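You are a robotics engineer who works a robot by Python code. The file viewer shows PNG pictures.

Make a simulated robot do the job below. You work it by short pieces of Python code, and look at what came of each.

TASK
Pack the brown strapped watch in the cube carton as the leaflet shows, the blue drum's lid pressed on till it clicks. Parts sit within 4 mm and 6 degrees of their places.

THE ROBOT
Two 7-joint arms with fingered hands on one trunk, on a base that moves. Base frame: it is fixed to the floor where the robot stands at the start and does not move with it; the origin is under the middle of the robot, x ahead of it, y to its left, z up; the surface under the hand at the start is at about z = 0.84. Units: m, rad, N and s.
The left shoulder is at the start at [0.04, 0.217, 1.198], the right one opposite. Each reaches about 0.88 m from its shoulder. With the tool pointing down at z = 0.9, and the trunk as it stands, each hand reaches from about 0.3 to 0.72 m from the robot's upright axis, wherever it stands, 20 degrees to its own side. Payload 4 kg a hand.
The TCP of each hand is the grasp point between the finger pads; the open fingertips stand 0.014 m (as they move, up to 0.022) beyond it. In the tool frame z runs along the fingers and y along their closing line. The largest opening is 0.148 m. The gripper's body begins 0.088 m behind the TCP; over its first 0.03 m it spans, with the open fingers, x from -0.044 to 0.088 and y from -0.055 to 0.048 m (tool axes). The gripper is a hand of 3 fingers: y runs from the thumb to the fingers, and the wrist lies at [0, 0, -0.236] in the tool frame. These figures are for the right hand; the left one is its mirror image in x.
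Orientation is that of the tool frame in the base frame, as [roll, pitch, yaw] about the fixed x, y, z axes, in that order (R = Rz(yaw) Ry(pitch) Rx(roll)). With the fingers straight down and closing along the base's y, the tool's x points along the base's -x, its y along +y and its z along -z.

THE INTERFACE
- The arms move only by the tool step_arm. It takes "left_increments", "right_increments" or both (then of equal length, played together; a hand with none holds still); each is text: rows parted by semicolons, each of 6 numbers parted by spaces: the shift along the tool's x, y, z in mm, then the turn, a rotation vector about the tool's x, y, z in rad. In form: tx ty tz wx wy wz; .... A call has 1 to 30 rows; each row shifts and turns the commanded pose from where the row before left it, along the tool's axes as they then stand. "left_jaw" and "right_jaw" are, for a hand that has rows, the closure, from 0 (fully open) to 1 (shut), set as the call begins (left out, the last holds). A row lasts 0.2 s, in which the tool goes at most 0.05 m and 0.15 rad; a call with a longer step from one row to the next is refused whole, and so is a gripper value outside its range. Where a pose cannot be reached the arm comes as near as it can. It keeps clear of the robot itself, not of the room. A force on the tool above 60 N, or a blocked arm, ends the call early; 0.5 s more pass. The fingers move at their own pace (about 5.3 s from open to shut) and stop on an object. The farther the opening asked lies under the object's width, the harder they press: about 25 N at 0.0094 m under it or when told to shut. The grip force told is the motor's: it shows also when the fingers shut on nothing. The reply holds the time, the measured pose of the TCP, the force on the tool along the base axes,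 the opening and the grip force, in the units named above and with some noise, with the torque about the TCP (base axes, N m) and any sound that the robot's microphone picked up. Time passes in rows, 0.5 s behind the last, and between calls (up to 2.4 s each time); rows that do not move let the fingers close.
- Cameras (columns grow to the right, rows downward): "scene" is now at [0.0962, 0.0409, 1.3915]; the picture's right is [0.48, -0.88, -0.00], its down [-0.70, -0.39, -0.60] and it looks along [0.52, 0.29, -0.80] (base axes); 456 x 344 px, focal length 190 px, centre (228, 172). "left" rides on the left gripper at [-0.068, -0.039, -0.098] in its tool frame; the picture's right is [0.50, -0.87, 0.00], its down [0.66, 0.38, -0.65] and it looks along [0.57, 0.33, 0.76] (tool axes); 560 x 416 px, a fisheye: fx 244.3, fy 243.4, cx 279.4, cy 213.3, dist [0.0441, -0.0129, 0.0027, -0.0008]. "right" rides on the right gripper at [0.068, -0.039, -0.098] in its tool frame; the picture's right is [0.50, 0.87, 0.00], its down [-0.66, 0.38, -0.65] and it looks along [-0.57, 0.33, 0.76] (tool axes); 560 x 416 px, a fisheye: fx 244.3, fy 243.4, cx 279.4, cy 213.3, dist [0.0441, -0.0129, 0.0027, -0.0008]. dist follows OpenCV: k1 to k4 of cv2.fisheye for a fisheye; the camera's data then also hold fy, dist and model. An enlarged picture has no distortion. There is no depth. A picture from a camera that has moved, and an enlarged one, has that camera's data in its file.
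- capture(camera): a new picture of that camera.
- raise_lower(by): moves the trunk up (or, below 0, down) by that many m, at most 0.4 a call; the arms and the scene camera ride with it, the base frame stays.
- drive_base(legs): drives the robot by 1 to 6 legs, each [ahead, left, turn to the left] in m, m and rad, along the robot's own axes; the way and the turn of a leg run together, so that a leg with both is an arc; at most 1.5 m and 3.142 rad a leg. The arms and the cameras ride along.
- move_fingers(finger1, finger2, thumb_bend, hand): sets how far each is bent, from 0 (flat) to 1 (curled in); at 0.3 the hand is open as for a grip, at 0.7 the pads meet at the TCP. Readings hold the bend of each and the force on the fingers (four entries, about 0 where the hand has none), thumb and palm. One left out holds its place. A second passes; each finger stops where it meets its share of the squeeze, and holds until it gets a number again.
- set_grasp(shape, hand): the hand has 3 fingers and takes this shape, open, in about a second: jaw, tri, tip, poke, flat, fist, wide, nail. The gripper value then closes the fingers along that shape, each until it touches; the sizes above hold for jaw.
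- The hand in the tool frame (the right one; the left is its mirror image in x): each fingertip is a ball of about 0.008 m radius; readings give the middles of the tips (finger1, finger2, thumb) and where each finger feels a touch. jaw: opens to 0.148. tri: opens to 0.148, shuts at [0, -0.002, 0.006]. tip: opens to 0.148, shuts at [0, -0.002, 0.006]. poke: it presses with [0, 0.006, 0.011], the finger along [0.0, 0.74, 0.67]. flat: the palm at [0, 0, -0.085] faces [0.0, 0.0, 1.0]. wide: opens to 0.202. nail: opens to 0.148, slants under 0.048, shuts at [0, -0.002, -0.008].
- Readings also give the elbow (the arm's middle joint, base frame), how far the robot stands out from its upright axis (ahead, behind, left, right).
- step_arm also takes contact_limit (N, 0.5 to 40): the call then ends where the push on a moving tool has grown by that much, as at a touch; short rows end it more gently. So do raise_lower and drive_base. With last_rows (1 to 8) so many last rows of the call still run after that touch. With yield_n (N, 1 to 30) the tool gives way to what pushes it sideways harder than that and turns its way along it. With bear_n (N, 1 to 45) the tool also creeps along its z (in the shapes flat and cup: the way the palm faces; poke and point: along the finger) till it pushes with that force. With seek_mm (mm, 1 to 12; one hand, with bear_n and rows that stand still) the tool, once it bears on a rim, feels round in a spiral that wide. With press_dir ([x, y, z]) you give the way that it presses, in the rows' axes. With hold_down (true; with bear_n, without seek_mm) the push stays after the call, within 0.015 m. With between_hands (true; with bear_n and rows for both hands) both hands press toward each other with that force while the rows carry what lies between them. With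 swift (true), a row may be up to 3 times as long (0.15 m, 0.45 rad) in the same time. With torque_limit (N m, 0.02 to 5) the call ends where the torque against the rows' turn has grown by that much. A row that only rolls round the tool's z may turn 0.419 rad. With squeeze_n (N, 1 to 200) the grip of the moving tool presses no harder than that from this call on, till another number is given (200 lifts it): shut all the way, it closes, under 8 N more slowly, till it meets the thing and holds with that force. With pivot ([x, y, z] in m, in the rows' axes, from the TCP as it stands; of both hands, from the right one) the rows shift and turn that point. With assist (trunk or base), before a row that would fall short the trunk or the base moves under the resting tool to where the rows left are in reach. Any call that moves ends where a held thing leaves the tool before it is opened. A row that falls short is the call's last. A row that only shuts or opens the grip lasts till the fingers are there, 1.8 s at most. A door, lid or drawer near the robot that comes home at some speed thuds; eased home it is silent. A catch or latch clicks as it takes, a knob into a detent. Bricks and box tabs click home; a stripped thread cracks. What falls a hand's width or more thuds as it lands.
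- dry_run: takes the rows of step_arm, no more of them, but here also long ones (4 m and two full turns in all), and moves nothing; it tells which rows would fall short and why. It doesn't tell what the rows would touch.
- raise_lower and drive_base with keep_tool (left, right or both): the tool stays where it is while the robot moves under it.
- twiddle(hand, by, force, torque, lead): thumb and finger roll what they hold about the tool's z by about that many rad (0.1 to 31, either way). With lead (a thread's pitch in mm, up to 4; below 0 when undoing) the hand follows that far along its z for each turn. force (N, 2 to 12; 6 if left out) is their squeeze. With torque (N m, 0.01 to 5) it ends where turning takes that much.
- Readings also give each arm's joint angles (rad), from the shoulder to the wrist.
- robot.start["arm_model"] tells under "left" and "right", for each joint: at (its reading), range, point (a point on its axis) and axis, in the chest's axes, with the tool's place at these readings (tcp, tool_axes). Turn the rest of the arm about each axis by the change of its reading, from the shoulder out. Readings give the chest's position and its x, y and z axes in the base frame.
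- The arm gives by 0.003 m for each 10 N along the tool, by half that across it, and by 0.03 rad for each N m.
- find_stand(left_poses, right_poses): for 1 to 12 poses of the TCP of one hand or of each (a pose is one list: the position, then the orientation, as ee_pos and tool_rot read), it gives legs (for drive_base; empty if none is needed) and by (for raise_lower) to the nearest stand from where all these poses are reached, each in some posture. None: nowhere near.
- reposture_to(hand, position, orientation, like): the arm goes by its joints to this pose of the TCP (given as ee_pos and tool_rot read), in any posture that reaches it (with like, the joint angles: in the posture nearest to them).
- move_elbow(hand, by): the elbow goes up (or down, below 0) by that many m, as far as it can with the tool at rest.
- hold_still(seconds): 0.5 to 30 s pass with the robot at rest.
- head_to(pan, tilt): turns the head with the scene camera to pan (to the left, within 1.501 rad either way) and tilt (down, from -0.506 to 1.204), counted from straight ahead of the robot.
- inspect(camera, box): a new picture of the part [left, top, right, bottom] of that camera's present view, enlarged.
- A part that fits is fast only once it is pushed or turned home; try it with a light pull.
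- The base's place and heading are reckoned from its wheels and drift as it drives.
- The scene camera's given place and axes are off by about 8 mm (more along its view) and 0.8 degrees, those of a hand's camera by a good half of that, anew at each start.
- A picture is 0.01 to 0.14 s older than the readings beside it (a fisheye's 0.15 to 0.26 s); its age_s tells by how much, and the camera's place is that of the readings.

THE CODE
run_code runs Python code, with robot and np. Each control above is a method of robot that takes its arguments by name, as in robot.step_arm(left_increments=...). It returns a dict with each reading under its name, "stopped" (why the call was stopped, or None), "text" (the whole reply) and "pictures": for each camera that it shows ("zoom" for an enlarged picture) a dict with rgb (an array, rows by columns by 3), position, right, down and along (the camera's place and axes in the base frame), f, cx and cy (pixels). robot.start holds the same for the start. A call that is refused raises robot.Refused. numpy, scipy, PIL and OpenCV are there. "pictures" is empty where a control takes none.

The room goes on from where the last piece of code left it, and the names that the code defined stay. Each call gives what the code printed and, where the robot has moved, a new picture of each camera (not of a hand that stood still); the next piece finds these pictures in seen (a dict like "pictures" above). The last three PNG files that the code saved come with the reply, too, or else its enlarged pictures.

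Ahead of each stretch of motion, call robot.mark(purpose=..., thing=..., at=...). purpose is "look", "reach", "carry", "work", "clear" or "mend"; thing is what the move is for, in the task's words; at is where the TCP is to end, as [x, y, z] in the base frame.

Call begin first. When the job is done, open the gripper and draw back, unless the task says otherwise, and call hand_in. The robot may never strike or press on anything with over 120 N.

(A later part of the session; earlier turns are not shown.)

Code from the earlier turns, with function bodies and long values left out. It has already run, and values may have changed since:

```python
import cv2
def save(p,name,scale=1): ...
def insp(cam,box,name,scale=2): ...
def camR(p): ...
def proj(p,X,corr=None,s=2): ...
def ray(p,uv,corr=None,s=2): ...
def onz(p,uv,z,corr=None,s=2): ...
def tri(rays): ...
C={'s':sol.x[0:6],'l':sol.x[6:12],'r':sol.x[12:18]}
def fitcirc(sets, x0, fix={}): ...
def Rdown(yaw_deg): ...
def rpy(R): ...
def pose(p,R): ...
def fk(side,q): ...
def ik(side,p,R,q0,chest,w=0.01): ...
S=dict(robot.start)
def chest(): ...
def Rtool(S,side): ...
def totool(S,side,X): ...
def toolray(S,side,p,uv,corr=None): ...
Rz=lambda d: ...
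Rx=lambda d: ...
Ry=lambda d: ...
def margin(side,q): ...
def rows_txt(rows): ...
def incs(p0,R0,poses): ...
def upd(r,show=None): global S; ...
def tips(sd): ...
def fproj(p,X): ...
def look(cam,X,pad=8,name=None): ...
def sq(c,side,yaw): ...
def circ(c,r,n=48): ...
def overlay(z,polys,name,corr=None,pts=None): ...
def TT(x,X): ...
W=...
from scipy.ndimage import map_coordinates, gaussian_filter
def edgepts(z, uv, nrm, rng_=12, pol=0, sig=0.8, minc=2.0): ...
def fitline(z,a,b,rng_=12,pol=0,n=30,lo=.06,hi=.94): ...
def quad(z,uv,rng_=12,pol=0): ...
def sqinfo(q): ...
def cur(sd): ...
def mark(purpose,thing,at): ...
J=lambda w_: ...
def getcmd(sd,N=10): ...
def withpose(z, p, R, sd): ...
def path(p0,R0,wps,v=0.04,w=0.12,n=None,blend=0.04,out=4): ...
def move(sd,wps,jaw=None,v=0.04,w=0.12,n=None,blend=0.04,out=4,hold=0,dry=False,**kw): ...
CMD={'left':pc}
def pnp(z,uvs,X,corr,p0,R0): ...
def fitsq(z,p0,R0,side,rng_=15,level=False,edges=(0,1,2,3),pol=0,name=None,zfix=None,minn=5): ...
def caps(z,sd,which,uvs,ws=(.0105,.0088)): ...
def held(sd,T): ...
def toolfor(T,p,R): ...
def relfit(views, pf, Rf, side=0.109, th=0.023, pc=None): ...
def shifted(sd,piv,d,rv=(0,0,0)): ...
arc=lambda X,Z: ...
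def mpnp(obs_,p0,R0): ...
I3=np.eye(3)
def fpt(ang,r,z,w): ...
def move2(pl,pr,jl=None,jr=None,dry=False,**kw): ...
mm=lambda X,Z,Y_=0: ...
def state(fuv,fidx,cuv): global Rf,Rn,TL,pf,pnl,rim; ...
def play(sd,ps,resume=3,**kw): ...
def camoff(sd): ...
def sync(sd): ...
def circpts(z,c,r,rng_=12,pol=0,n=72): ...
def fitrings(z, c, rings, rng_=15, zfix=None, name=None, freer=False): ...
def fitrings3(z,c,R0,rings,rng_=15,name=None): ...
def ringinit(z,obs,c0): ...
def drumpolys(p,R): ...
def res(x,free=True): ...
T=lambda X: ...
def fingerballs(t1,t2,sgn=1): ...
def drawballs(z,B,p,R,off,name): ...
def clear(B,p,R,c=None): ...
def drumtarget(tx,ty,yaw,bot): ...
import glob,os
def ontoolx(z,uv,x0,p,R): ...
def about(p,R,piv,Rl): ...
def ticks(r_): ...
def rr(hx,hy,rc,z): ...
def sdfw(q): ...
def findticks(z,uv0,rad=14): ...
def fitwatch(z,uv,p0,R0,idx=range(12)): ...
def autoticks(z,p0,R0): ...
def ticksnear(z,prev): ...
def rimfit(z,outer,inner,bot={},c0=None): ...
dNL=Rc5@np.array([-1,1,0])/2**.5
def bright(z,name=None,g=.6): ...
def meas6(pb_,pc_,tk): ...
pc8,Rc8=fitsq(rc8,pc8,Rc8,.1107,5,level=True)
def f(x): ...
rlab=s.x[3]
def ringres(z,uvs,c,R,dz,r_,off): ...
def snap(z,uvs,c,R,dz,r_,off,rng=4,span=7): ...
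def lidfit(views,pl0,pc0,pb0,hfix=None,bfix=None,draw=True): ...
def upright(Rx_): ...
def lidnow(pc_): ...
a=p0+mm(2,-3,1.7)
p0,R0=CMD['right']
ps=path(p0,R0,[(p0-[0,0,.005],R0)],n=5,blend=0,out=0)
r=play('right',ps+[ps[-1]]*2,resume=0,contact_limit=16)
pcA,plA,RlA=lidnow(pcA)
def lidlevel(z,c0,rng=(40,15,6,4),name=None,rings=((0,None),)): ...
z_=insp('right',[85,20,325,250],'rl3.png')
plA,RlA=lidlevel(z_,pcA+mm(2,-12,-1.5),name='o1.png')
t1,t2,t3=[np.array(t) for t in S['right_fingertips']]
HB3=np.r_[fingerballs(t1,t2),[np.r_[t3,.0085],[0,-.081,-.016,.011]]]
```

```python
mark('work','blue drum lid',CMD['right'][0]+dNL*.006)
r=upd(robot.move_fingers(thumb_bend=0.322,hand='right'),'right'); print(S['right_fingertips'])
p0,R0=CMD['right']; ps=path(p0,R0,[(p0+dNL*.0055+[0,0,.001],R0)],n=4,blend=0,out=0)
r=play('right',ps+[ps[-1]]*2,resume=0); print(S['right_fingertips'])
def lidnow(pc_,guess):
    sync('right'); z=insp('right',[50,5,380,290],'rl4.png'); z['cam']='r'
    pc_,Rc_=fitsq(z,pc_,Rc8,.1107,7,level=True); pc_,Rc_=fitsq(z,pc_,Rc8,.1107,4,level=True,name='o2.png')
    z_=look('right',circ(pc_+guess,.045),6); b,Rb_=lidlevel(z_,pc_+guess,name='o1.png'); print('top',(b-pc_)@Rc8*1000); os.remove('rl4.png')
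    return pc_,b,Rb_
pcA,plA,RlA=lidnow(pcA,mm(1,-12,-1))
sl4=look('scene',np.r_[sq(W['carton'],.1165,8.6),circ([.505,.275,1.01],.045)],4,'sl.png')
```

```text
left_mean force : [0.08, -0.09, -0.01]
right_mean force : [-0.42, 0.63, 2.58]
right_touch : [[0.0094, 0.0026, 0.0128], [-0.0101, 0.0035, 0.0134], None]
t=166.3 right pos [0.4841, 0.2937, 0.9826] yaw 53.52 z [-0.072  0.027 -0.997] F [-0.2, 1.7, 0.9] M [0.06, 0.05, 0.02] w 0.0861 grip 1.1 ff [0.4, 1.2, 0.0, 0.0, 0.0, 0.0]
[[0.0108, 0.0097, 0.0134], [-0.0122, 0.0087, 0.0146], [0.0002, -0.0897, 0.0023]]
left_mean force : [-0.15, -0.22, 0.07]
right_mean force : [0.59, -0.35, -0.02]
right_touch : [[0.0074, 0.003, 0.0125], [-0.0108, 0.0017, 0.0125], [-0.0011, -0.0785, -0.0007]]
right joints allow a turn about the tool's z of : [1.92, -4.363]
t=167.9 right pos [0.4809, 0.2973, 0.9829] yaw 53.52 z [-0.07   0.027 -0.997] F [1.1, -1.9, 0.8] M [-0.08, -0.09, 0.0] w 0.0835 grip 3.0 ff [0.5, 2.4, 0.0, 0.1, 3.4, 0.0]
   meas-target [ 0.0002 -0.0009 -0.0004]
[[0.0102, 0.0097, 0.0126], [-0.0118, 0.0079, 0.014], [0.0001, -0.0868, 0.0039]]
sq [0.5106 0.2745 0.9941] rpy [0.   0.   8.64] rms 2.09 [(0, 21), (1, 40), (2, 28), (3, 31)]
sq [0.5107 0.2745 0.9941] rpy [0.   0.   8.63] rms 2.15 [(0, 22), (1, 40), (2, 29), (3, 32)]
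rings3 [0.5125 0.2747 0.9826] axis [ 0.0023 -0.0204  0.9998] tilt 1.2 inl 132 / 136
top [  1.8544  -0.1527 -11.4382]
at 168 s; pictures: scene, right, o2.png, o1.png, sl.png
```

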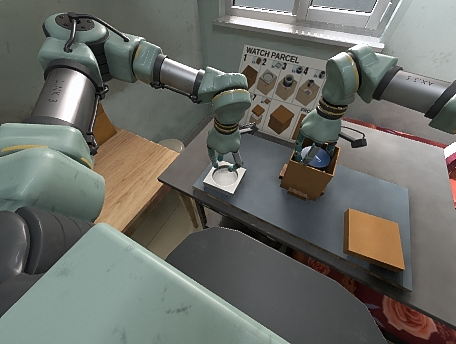

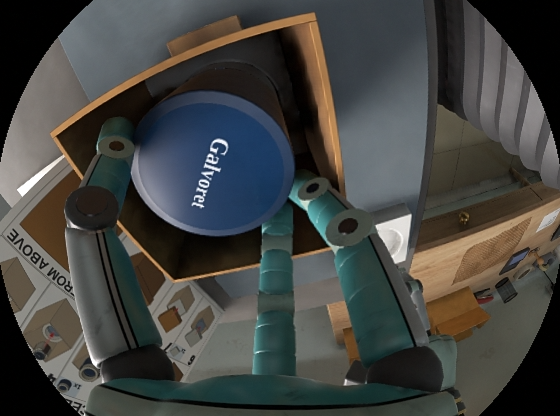

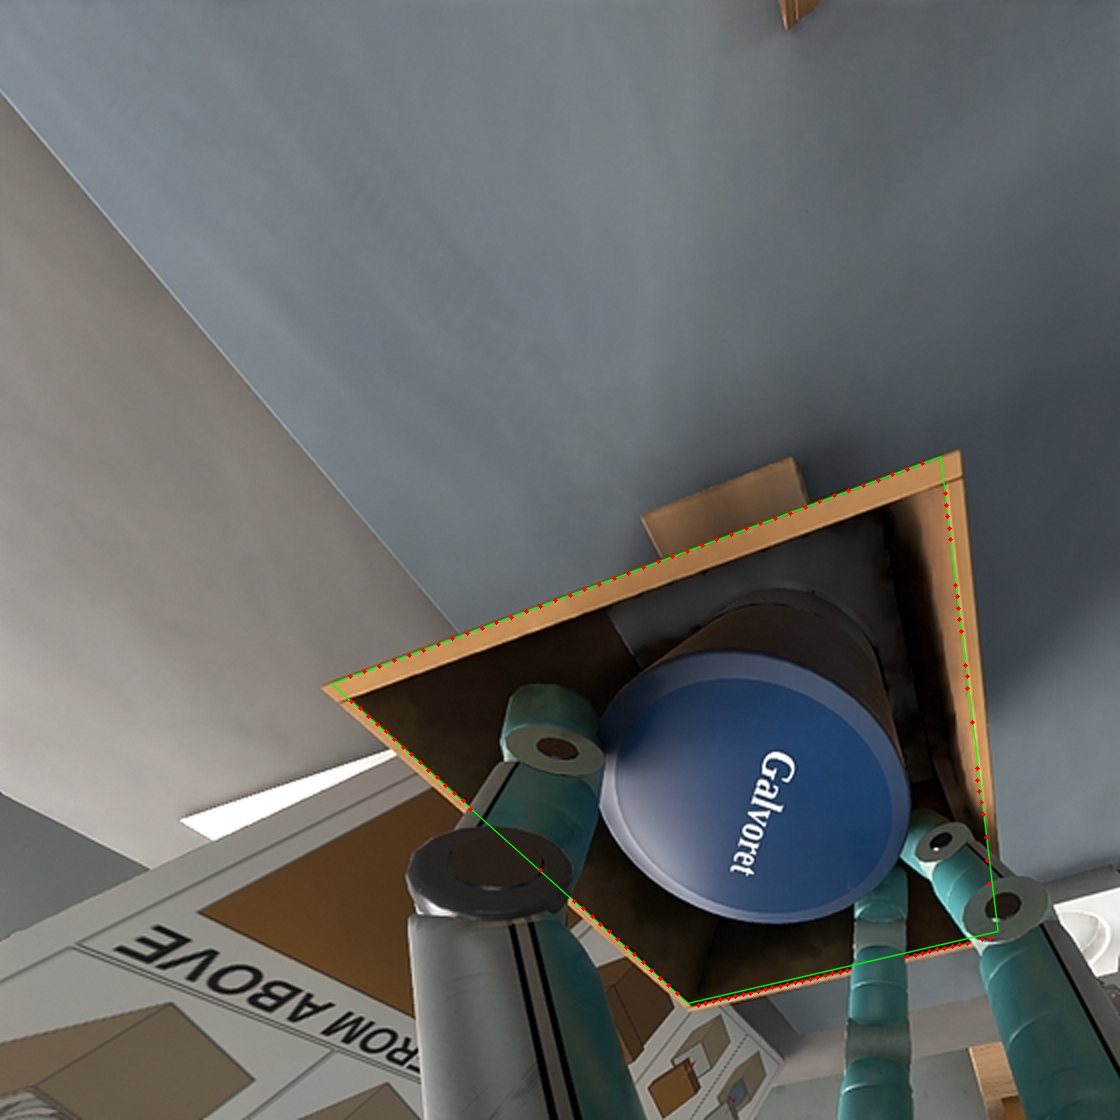

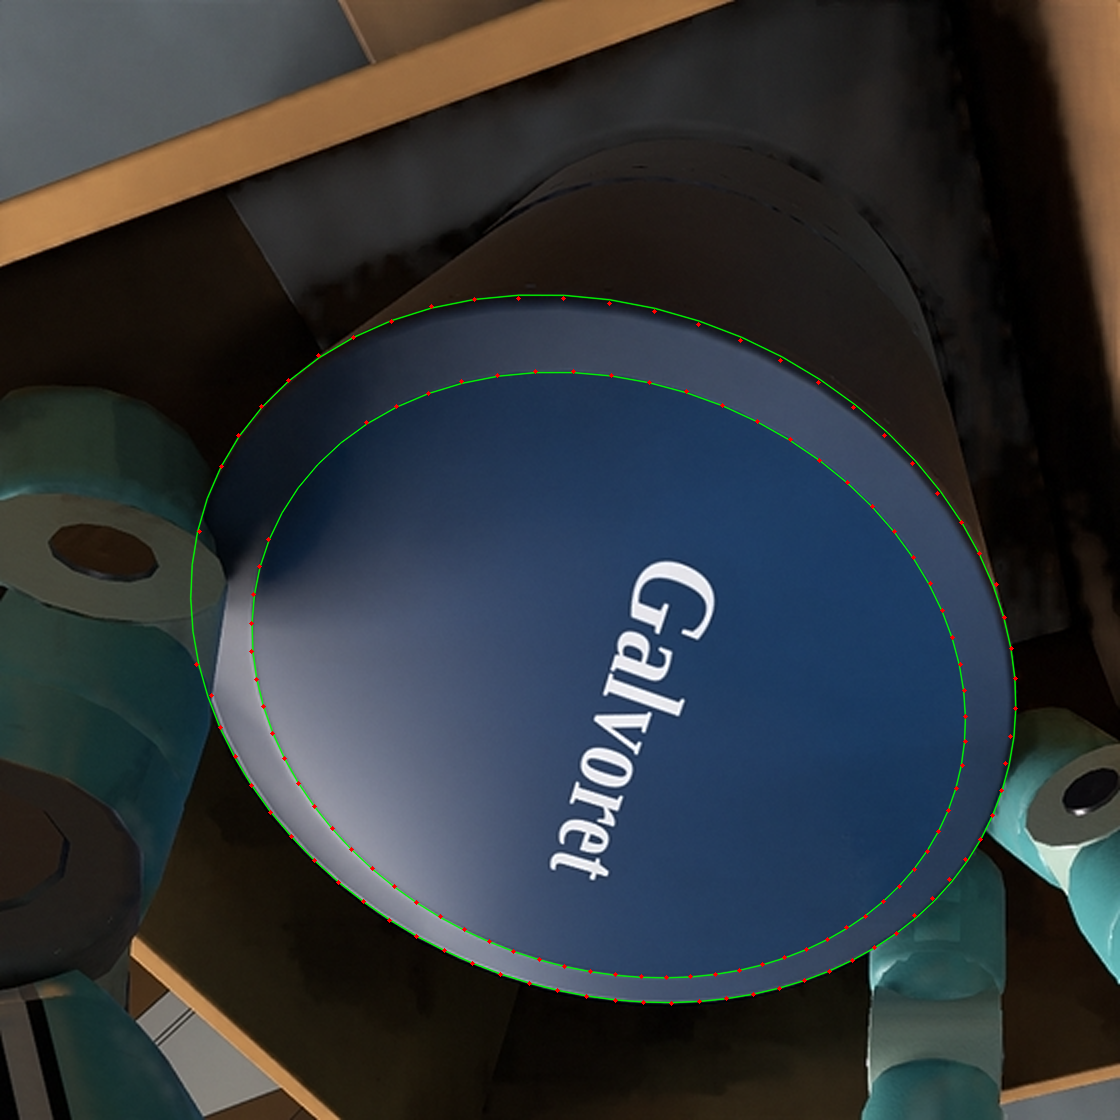

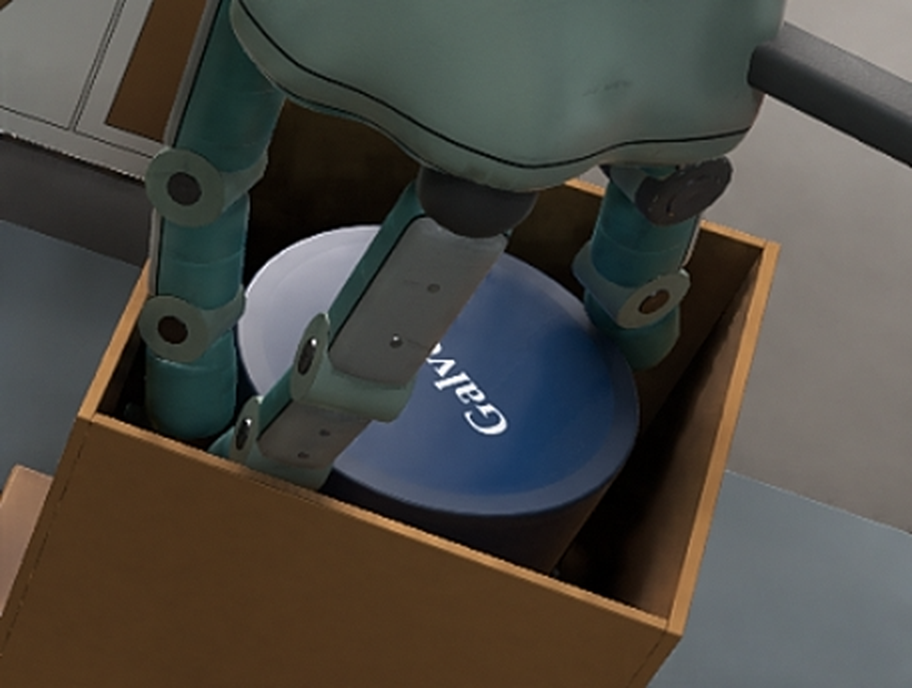

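```python
def rimsearch(z,c0,yaw0=8.7,name=None,rngmm=4):
    corr=C[z['cam']]; g=cv2.GaussianBlur(cv2.resize(z['rgb'],None,fx=2,fy=2).astype(np.float32),(0,0),1.5); gm=np.sqrt((cv2.Sobel(g,-1,1,0)**2+cv2.Sobel(g,-1,0,1)**2).sum(2)); gm=np.minimum(gm,60)
    def ring(s_):
        X=sq([0,0,0],s_,0); return np.concatenate([np.linspace(X[i],X[(i+1)%4],30) for i in range(4)])
    P=np.r_[ring(.1165),ring(.1107)]
    def score(x):
        uv=proj(z,P@Rz(x[3]).T+x[:3],corr)-.5; return map_coordinates(gm,[uv[:,1],uv[:,0]],order=1,mode='constant').mean()
    G=[np.r_[np.array(c0)+np.array([a,b,c])*1e-3,yaw0] for a in np.arange(-rngmm,rngmm+.1,.5) for b in np.arange(-rngmm,rngmm+.1,.5) for c in np.arange(-2,2.1,.66)]
    from scipy.optimize import minimize
    sc=np.array([1e-3,1e-3,1e-3,1]); best=min((minimize(lambda u:-score(x+u*sc),np.zeros(4),method='Nelder-Mead',options=dict(initial_simplex=np.r_[np.zeros((1,4)),np.eye(4)*.4],xatol=.01)),x) for x in sorted(G,key=score)[-1:])
    x=best[1]+best[0].x*sc; print('rim',x,'score %.1f'%-best[0].fun)
    if name: overlay(z,[sq(x[:3],.1165,x[3]),sq(x[:3],.1107,x[3]),sq(x[:3]-[0,0,.135],.1165,x[3])],name,corr)
    return x[:3],Rz(x[3])
z=insp('right',[50,5,380,290],'o2.png'); z['cam']='r'; pcA,RcA=rimsearch(z,pcA,name='o2.png'); print((plA-pcA)@Rc8*1000)
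def scenecarton(name='o1.png'):
    c=np.array(W['carton'][:3]); z=look('scene',np.r_[sq(c,.125,8.6),sq(c-[0,0,.135],.14,8.6)],3); z0=rimsearch(z,c+[.003,.001,-.002],name=name); return z
zc_=scenecarton()
```

```text
rim [0.5104 0.2775 0.994  8.4329] score 52.6
[  1.6386  -3.1485 -11.4043]
rim [0.506  0.2758 0.9917 9.2417] score 48.2
at 168 s; pictures: o2.png, o1.png
```

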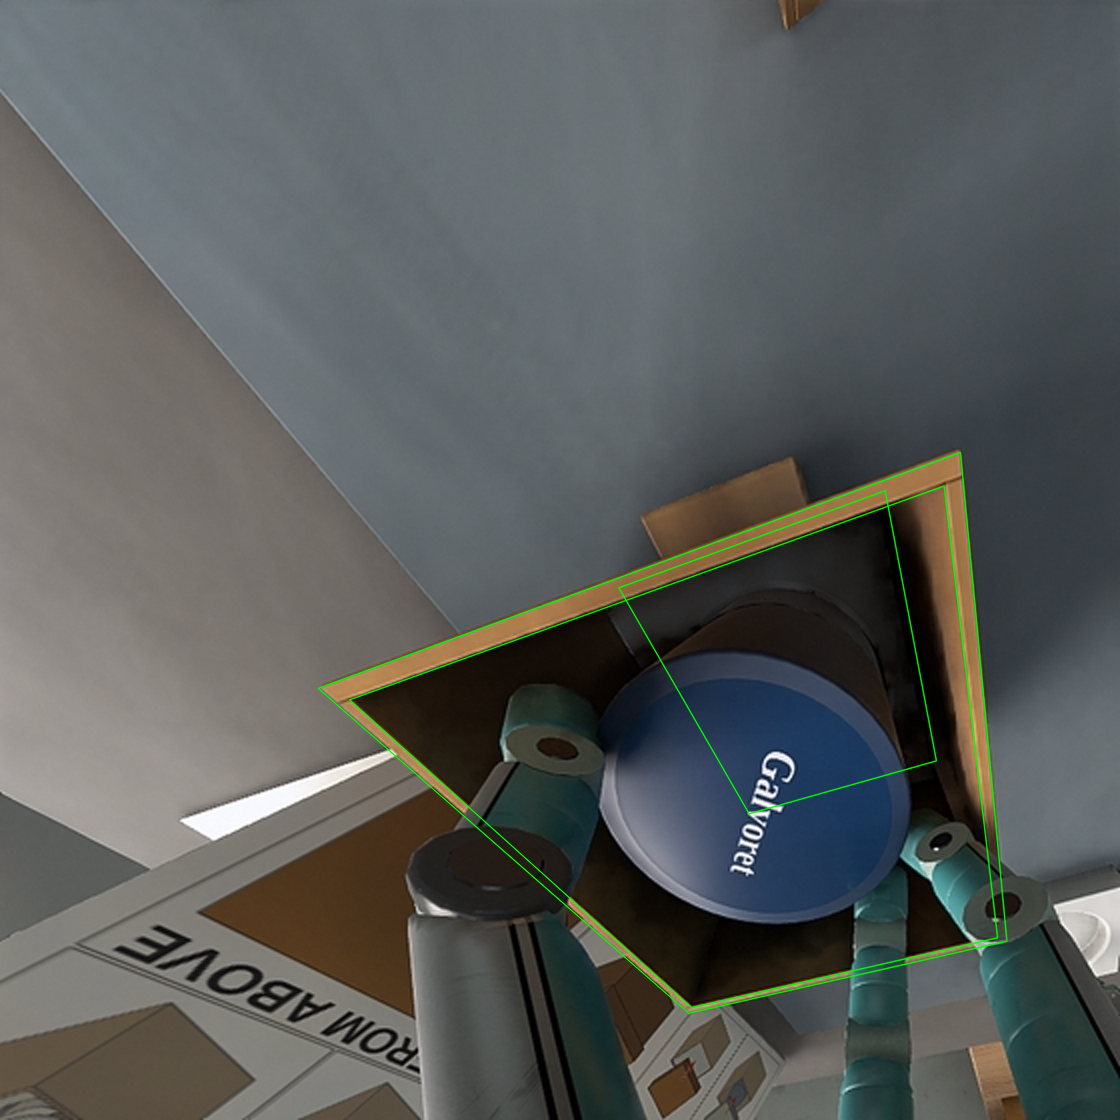

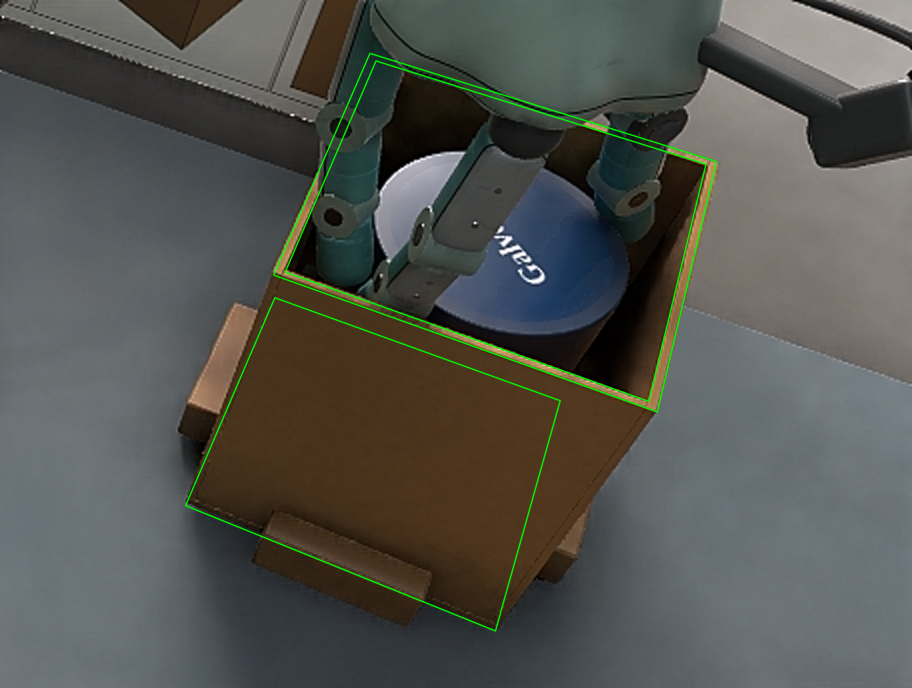

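```python
mark('clear','blue drum lid',CMD['right'][0]+[0,0,.03])
r=upd(robot.move_fingers(thumb_bend=0.24,hand='right'),'right'); print(S['right_fingertips'])
p0,R0=CMD['right']; e=p0-sync('right')[0]
Rq=Rdown(53.7)@Rx(-1); fm=np.array([-.0007,.008,.014])
pq=plA+mm(.5,0,-1)+[0,0,.008]-Rq@fm+e*.5
a=p0+mm(0,1,-.8)
ps=[(a,R0),(a+[0,0,.004],R0)]+path(a+[0,0,.004],R0,[(a+[0,0,.029],R0),(np.r_[(pq[:2]*.7+a[:2]*.3),pq[2]+.011],Rq),(pq+[0,0,.003],Rq)],.012,.05,None,.006,2)
t3=np.array([0,-.095,0])
print(np.round([np.r_[(q+R_@fm-pcA)@Rc8,(q+R_@t3-pcA)@Rc8]*1000 for q,R_ in ps]))
```

```text
left_mean force : [0.2, 0.0, 0.02]
right_mean force : [0.11, -0.14, 0.27]
t=169.2 right pos [0.4805, 0.2978, 0.9827] yaw 53.51 z [-0.075  0.029 -0.997] F [-1.6, -0.1, -0.3] M [-0.01, 0.04, -0.01] w 0.0893 grip 0.1 ff [0.0, 0.2, 0.0, 0.0, 0.0, 0.0]
[[0.0099, 0.0092, 0.0134], [-0.0109, 0.0065, 0.0128], [0.0003, -0.0942, 0.0009]]
[[-32.  31. -23.  40. -43. -17.]
 [-32.  31. -19.  40. -43. -13.]
 [-32.  31. -15.  40. -43.  -9.]
 [-32.  31.  -6.  40. -43.  -0.]
 [-32.  30.   4.  41. -44.  10.]
 [-25.  24.   6.  47. -50.  14.]
 [-17.  16.   7.  55. -58.  17.]
 [ -9.   8.   7.  63. -66.  19.]
 [ -3.   1.   3.  70. -73.  16.]
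 [  1.  -3.   1.  73. -76.  13.]
 [  2.  -4.  -0.  74. -77.  12.]]
at 169 s; pictures: scene, right
```

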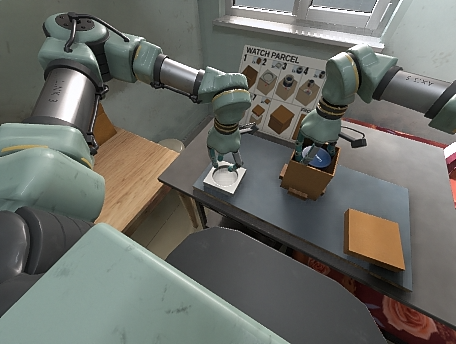

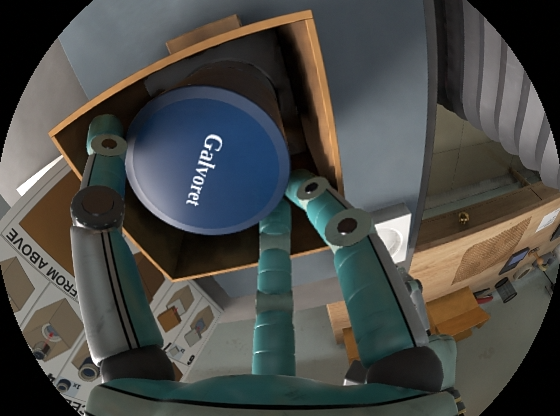

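```python
a=p0.copy()
ps=[(a+[0,0,.004],R0)]+path(a+[0,0,.004],R0,[(a+[0,0,.031],R0),(np.r_[(pq[:2]*.7+a[:2]*.3),pq[2]+.011],Rq),(pq+[0,0,.003],Rq)],.012,.05,None,.006,2)
mark('reach','blue drum lid',pq)
r=play('right',ps+[ps[-1]]*2); sync('right')
def lidnow(pc_,guess):
    sync('right'); z=look('right',sq(pc_,.1165,8.7),6); pc_,Rc_=rimsearch(z,pc_,name='o2.png')
    z_=look('right',circ(pc_+guess,.045),6); b,Rb_=lidlevel(z_,pc_+guess,name='o1.png'); print('top',(b-pc_)@Rc8*1000)
    return pc_,b,Rb_
pcA,plA,RlA=lidnow(pcA,mm(2,-12,-2.5)); p,R=cur('right'); print([(p+R@t-plA)@Rc8*1000 for t in S['right_fingertips']])
zc_=scenecarton('o3.png')
```

```text
left_mean force : [0.3, -0.33, 0.34]
right_mean force : [-0.14, 0.44, 0.0]
right joints allow a turn about the tool's z of : [2.094, -4.189]
t=171.7 right pos [0.5194, 0.2683, 1.0073] yaw 53.37 z [-0.018  0.009 -1.   ] F [-0.1, 0.4, -0.6] M [0.01, 0.0, -0.02] w 0.0889 grip 0.1 ff [0.0, 0.0, 0.0, 0.0, 0.0, 0.0]
   meas-target [ 0.0003 -0.0005 -0.0005]
rim [0.5106 0.2754 0.9934 8.7732] score 54.8
rings3 [0.513  0.2737 0.9817] axis [-0.0039 -0.0034  1.    ] tilt 0.3 inl 113 / 115
top [  2.1013  -1.9885 -11.7208]
[array([-8.473 , -7.2285, 13.4004]), array([ 8.1766,  5.5311, 13.9224]), array([ 71.0478, -73.2895,  23.5293])]
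rim [0.5058 0.2759 0.9927 9.0948] score 56.4
at 172 s; pictures: scene, right, o2.png, o1.png, o3.png
```

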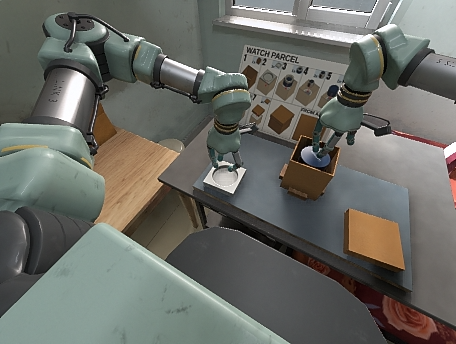

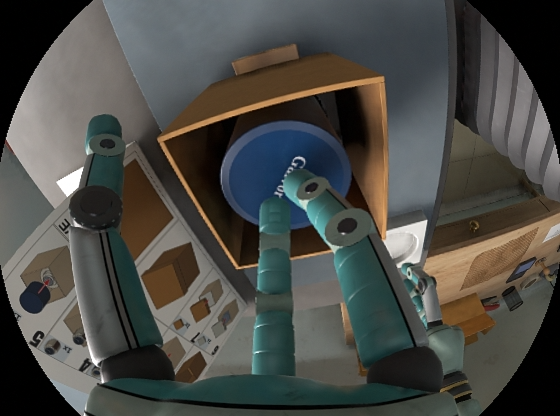

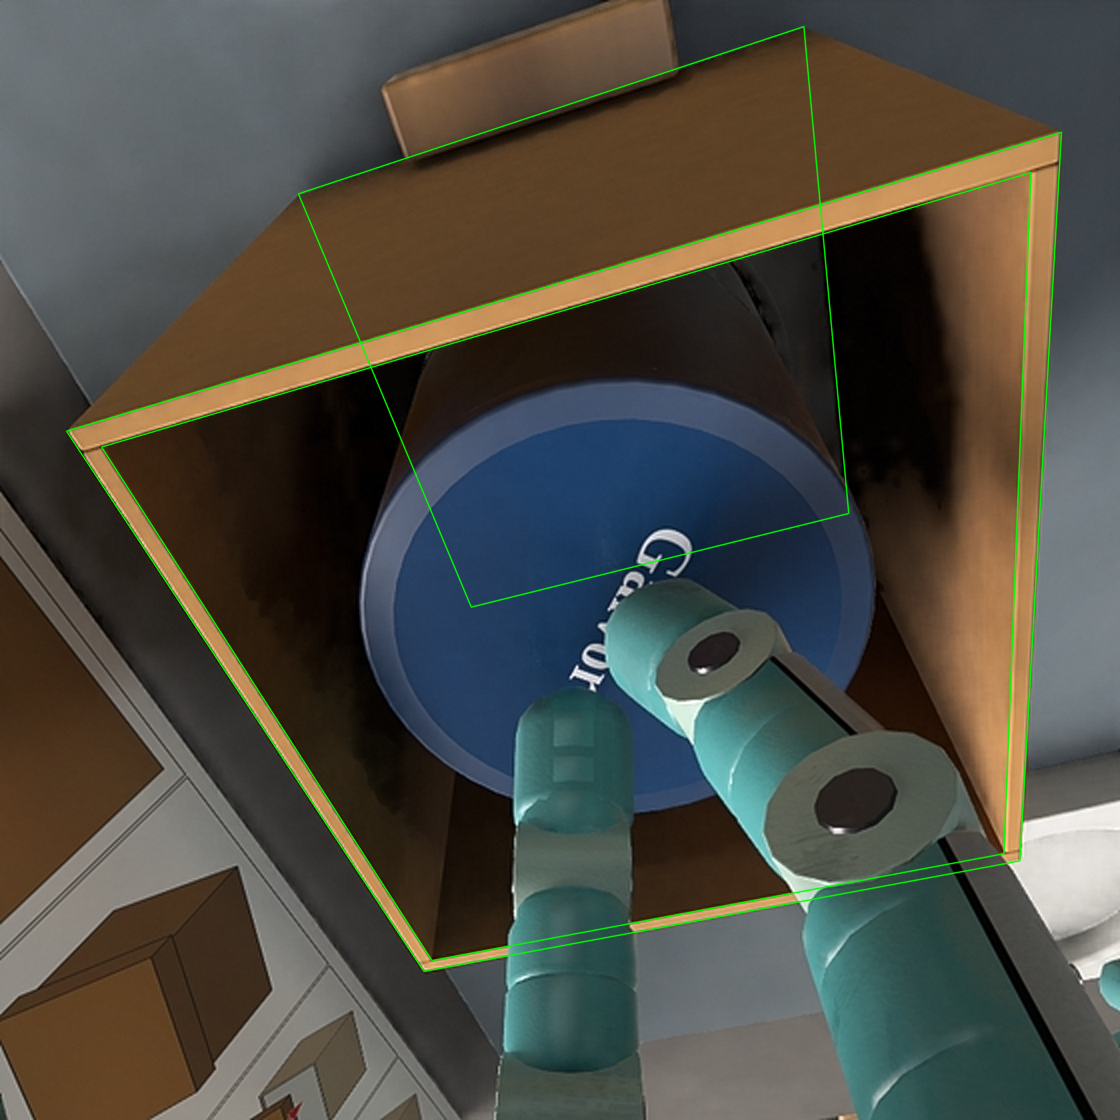

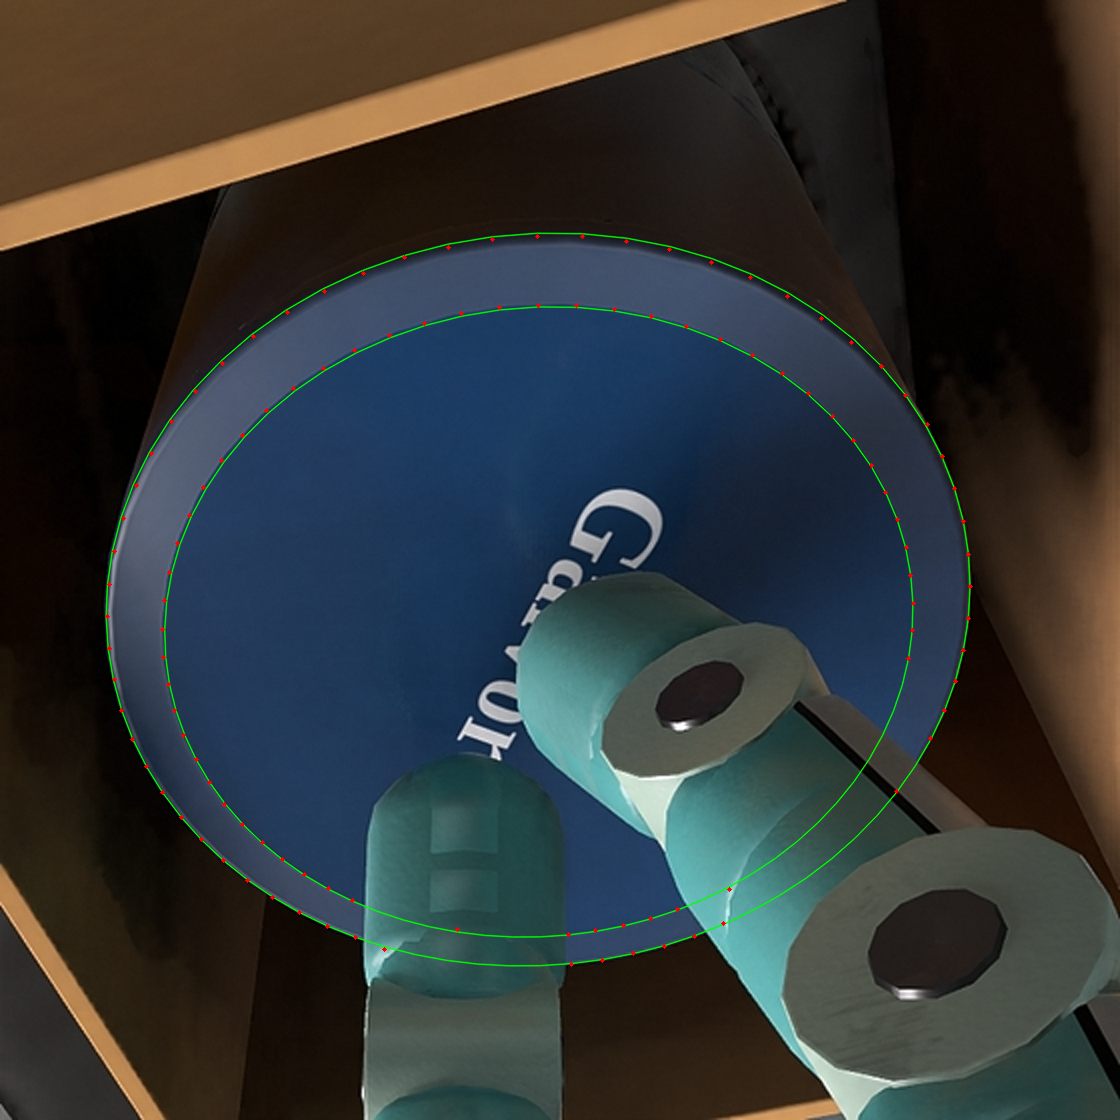

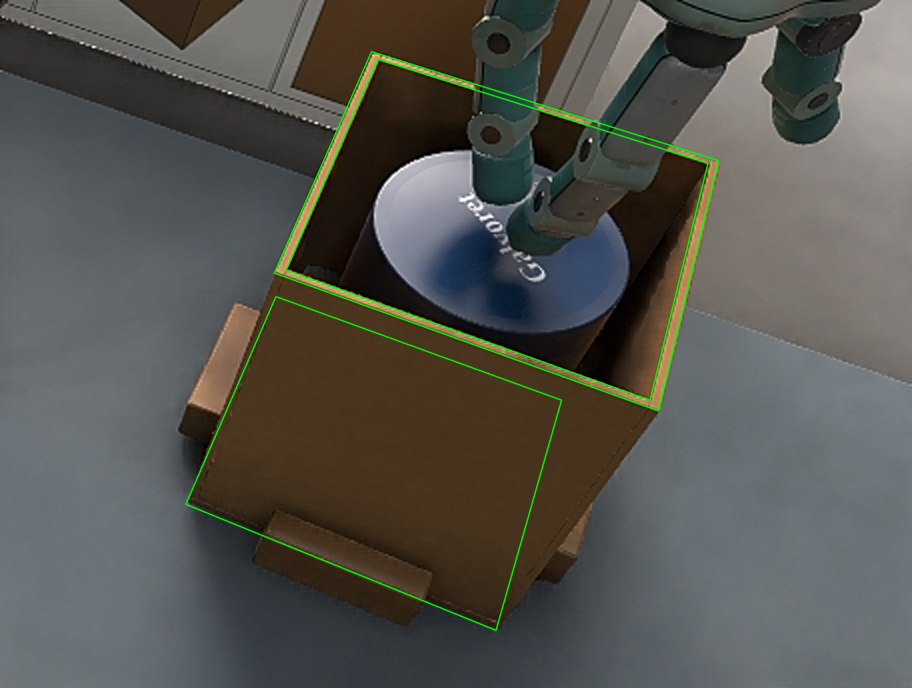

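```python
p0,R0=CMD['right']; mark('work','blue drum lid',p0-[0,0,.007])
ps=[(p0+mm(0,-2,.4),R0),(p0+mm(0,-4,.7),R0)]+path(p0+mm(0,-4,.7),R0,[(p0+mm(0,-15,.7),R0)],n=8,blend=0,out=0)
r=play('right',ps+[ps[-1]]*2,resume=0,contact_limit=22); print(S['right_fingertips']); print([l for l in r['text'].splitlines() if not l.startswith(('left','right'))])
pcA,plA,RlA=lidnow(pcA,mm(2,-12,-2))
```

```text
left_mean force : [0.01, -0.36, -0.18]
right_mean force : [-0.69, -0.05, 10.8]
right_touch : [[0.0134, 0.005, 0.0225], [-0.014, 0.0042, 0.0222], None]
right joints allow a turn about the tool's z of : [2.094, -4.189]
heard : snap
t=174.3 right pos [0.5184, 0.269, 0.9988] yaw 53.44 z [-0.017  0.017 -1.   ] F [-0.1, -0.9, 11.1] M [0.03, 0.06, 0.01] w 0.0881 grip 5.6 ff [5.8, 5.5, 0.1, 0.0, 0.0, 0.1]
   meas-target [-0.0006 -0.0004  0.006 ]
[[0.01, 0.0075, 0.0132], [-0.0112, 0.0054, 0.0138], [0.0002, -0.0935, 0.0012]]
['clock: 174.3', 'trunk travel left (down, up): [-0.371, 0.134]', 'robot x, y, heading: [-0.0369, 0.1998, 0.149]', 'stands out: [0.637, 0.276, 0.531, 0.318]', 'chest position: [-0.0296, 0.2005, 1.2008]', 'chest axes: [[0.989, 0.1482, -0.0035], [-0.1482, 0.989, -0.0011], [0.0033, 0.0016, 1.0]]', 'head pan, tilt: [0.504, 0.925]', 'heard: snap']
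rim [0.5104 0.2767 0.9927 8.8401] score 54.8
rings3 [0.513  0.2749 0.9796] axis [-0.0013 -0.0024  1.    ] tilt 0.2 inl 109 / 114
top [  2.3187  -2.0989 -13.0465]
at 174 s; pictures: scene, right, o2.png, o1.png
```

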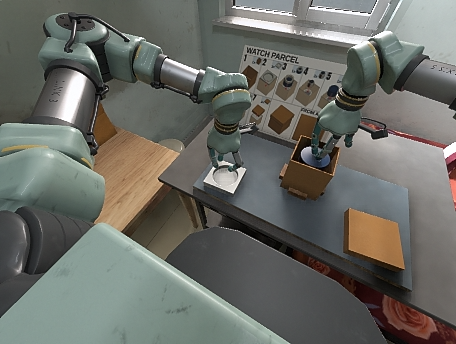

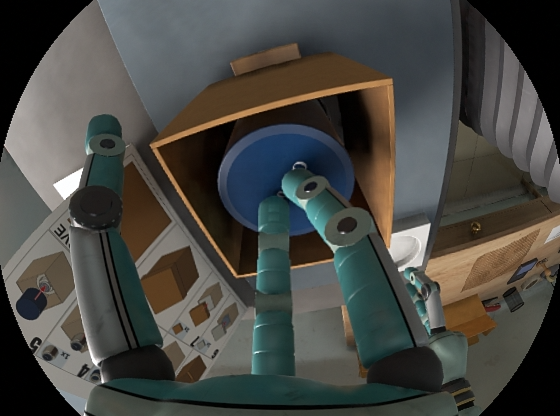

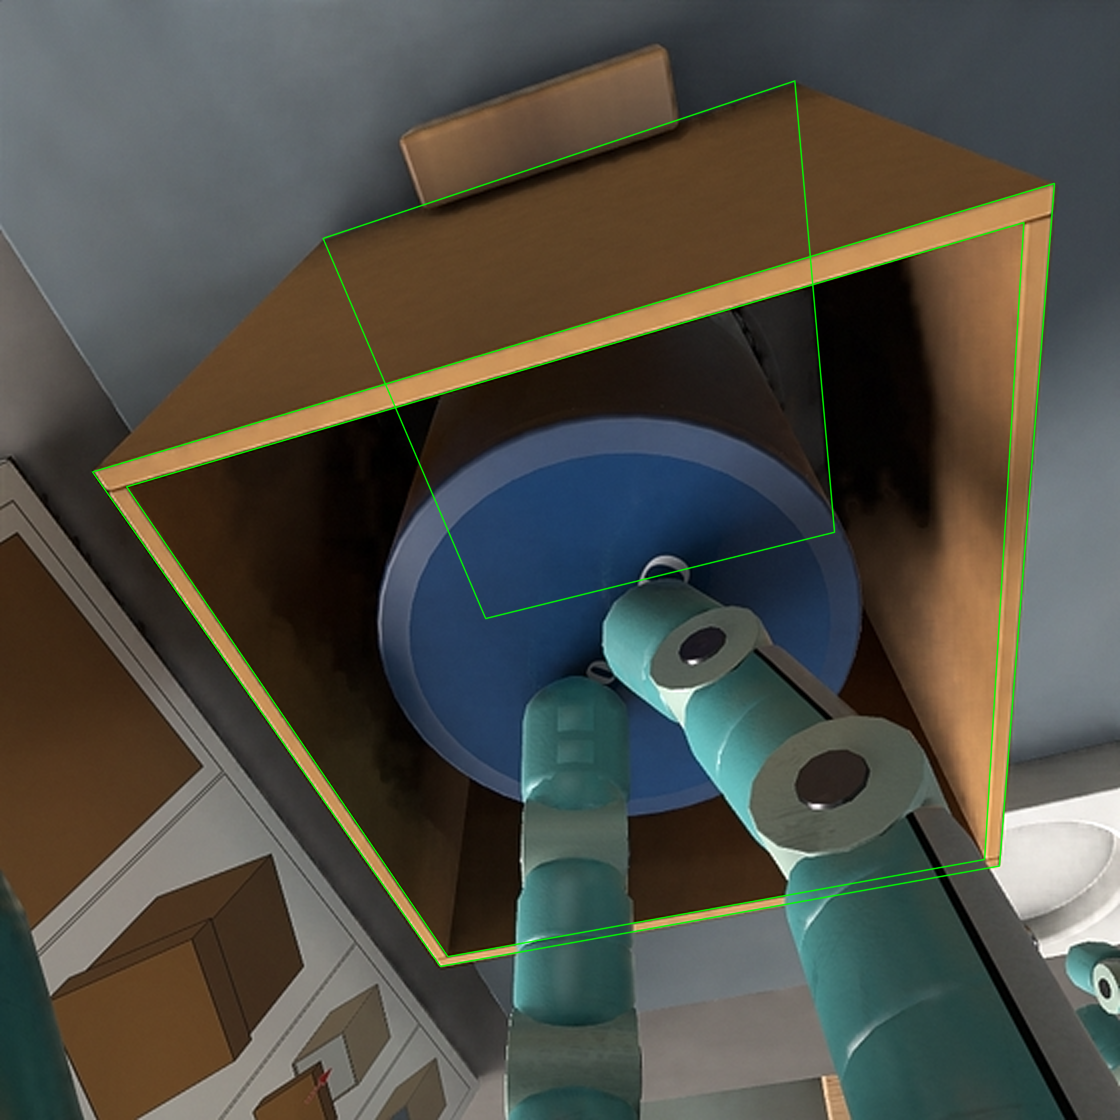

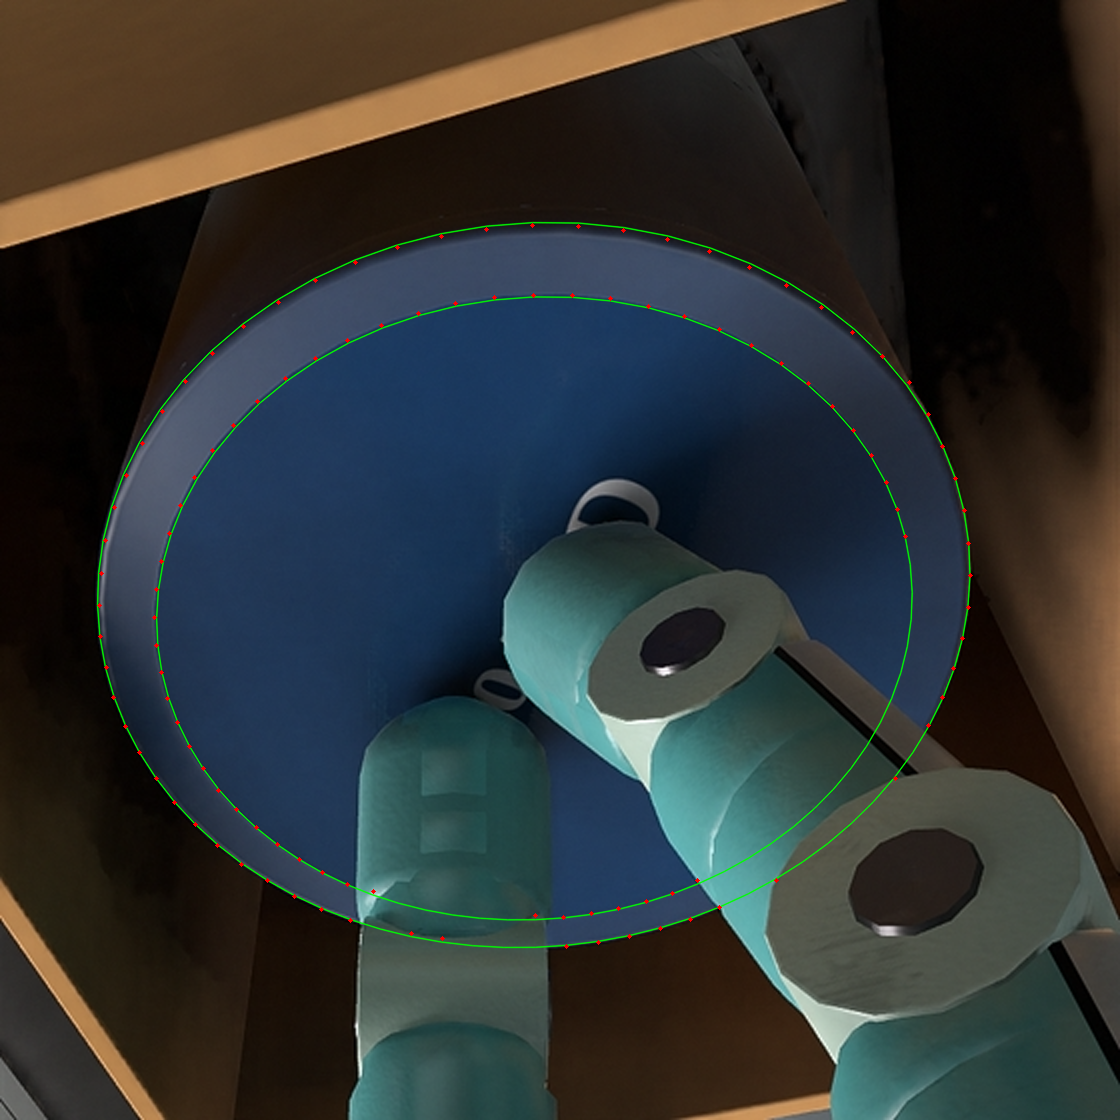

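```python
Rg2=Rdown(52)@Rx(-6.5); hy=Rdown(52)[:,1]
t1,t2=np.array([.0102,.0088,.0134]),np.array([-.011,.0062,.0135]); fm=(t1+t2)/2
pg2=plA+[0,0,-.006]+hy*.048-Rg2@fm
HB4=np.r_[fingerballs(t1,t2),[[0,-.099,-.003,.0085],[0,-.088,-.02,.011]]]
for d in(.002,.005): print(np.round(clear(HB4,pg2+hy*d,Rg2,pcA)*1000,1))
print([np.round([np.hypot(*(pg2+Rg2@t-plA)[:2]),(pg2+Rg2@t-plA)[2]],4) for t in(t1,t2,HB4[-2,:3],HB4[-1,:3])])
p0,R0=CMD['right']; p=cur('right')[0]; print(p0-p)
wps=[(np.r_[p0[:2],p[2]+.004],R0),(np.r_[p0[:2]*.6+pg2[:2]*.4,p[2]+.014],Rdown(53)@Rx(-2)),(pg2+hy*.002+[0,0,.023],Rdown(52)@Rx(-4)),(pg2+hy*.002+[0,0,.002],Rg2),(pg2+hy*.0005,Rg2)]
ps=path(p0,R0,wps,.011,.04,None,.004,3)
print(np.round([np.r_[(q+R_@fm-pcA)@Rc8,(q+R_@HB4[-2,:3]-pcA)@Rc8]*1000 for q,R_ in ps]))
```

```text
[ 6.2  4.3  2.1  7.1 18.2 30.  39.6 49.3 59.1 68.   6.3  4.4  2.1  6.9 18.  29.8 39.4 49.2 59.1 68.   2.6  7. ]
[ 4.1  2.3  0.   6.  17.7 29.7 39.4 49.2 59.1 68.   4.1  2.2 -0.1  5.7 17.5 29.5 39.3 49.1 59.  68.   4.8  9.1]
[array([ 0.0504, -0.0058]), array([ 0.0479, -0.0062]), array([ 0.0597, -0.0017]), array([0.0507, 0.0164])]
[-0.0001 -0.0003 -0.0059]
[[  2.  -3.  -9.  77. -79.   5.]
 [  1.  -1.  -2.  76. -77.  12.]
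 [ -5.   6.   3.  69. -71.  16.]
 [-12.  13.   6.  62. -64.  19.]
 [-19.  20.   6.  55. -57.  17.]
 [-26.  28.   4.  47. -50.  14.]
 [-31.  34.   1.  42. -45.   9.]
 [-32.  34.  -9.  42. -44.  -3.]
 [-32.  34. -15.  42. -44. -11.]
 [-31.  34. -18.  42. -45. -14.]
 [-31.  33. -19.  43. -45. -15.]]
at 174 s; pictures: none, as the robot has not moved
```

```python
pg2=pg2+mm(0,0,0)
wps=[(np.r_[p0[:2],p[2]+.005],R0),(np.r_[p0[:2]*.6+pg2[:2]*.4,p[2]+.014],Rdown(53)@Rx(-2)),(pg2+hy*.002+[0,0,.025],Rdown(52)@Rx(-4)),(pg2+hy*.002+[0,0,.004],Rg2),(pg2+hy*.001,Rg2)]
ps=path(p0,R0,wps,.011,.04,None,.004,4)
mark('reach','blue drum lid',pg2)
r=play('right',ps+[ps[-1]]*2); print(S['right_fingertips'])
pcA,plA,RlA=lidnow(pcA,mm(2,-13,-2)); p,R=cur('right'); print([np.round([np.hypot(*(p+R@t-plA)[:2]),(p+R@t-plA)[2]],4) for t in S['right_fingertips']]); print(np.round(clear(HB4,p,R,pcA)*1000,1))
```

```text
STOPPED: stopped in row 4 (right hand): the held thing left the tool; the commanded pose is now the measured one
right joints allow a turn about the tool's z of : [1.745, -4.363]
stopped in row 4 (right hand) : the held thing left the tool; the commanded pose is now the measured one
t=175.5 right pos [0.5053, 0.2809, 1.0118] yaw 52.97 z [-0.025  0.016 -1.   ] F [-0.8, 0.2, -1.2] M [-0.02, 0.01, -0.02] w 0.0884 grip 0.1 ff [0.0, 0.0, 0.1, 0.1, 0.0, 0.1]
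left_mean force : [-0.09, -0.35, 0.19]
right_mean force : [-0.39, 0.18, 0.33]
right_touch : [None, [-0.0096, 0.0014, 0.0119], None]
right joints allow a turn about the tool's z of : [1.92, -4.363]
t=177.7 right pos [0.483, 0.299, 0.9859] yaw 52.03 z [-0.089  0.076 -0.993] F [-1.1, 0.9, 0.7] M [0.04, 0.0, -0.01] w 0.0885 grip 0.2 ff [0.0, 0.8, 0.1, 0.1, 0.0, 0.0]
   meas-target [ 0.0018 -0.0003 -0.0002]
[[0.0099, 0.0096, 0.0127], [-0.0111, 0.0083, 0.0131], [0.0002, -0.0935, 0.0012]]
rim [0.5105 0.2761 0.9919 9.0404] score 51.8
rings3 [0.5134 0.2739 0.9794] axis [-0.0005 -0.0064  1.    ] tilt 0.4 inl 137 / 144
top [  2.5702  -2.7185 -12.5623]
[array([ 0.0506, -0.0055]), array([ 0.0498, -0.0059]), array([ 0.0541, -0.0057])]
[ 8.6  6.7  4.5  8.6 18.9 30.3 39.8 49.4 59.2 67.9  8.   6.2  3.9  8.2 18.7 30.3 39.9 49.6 59.4 68.2  0.9  5.2]
at 178 s; pictures: scene, right, o2.png, o1.png
```

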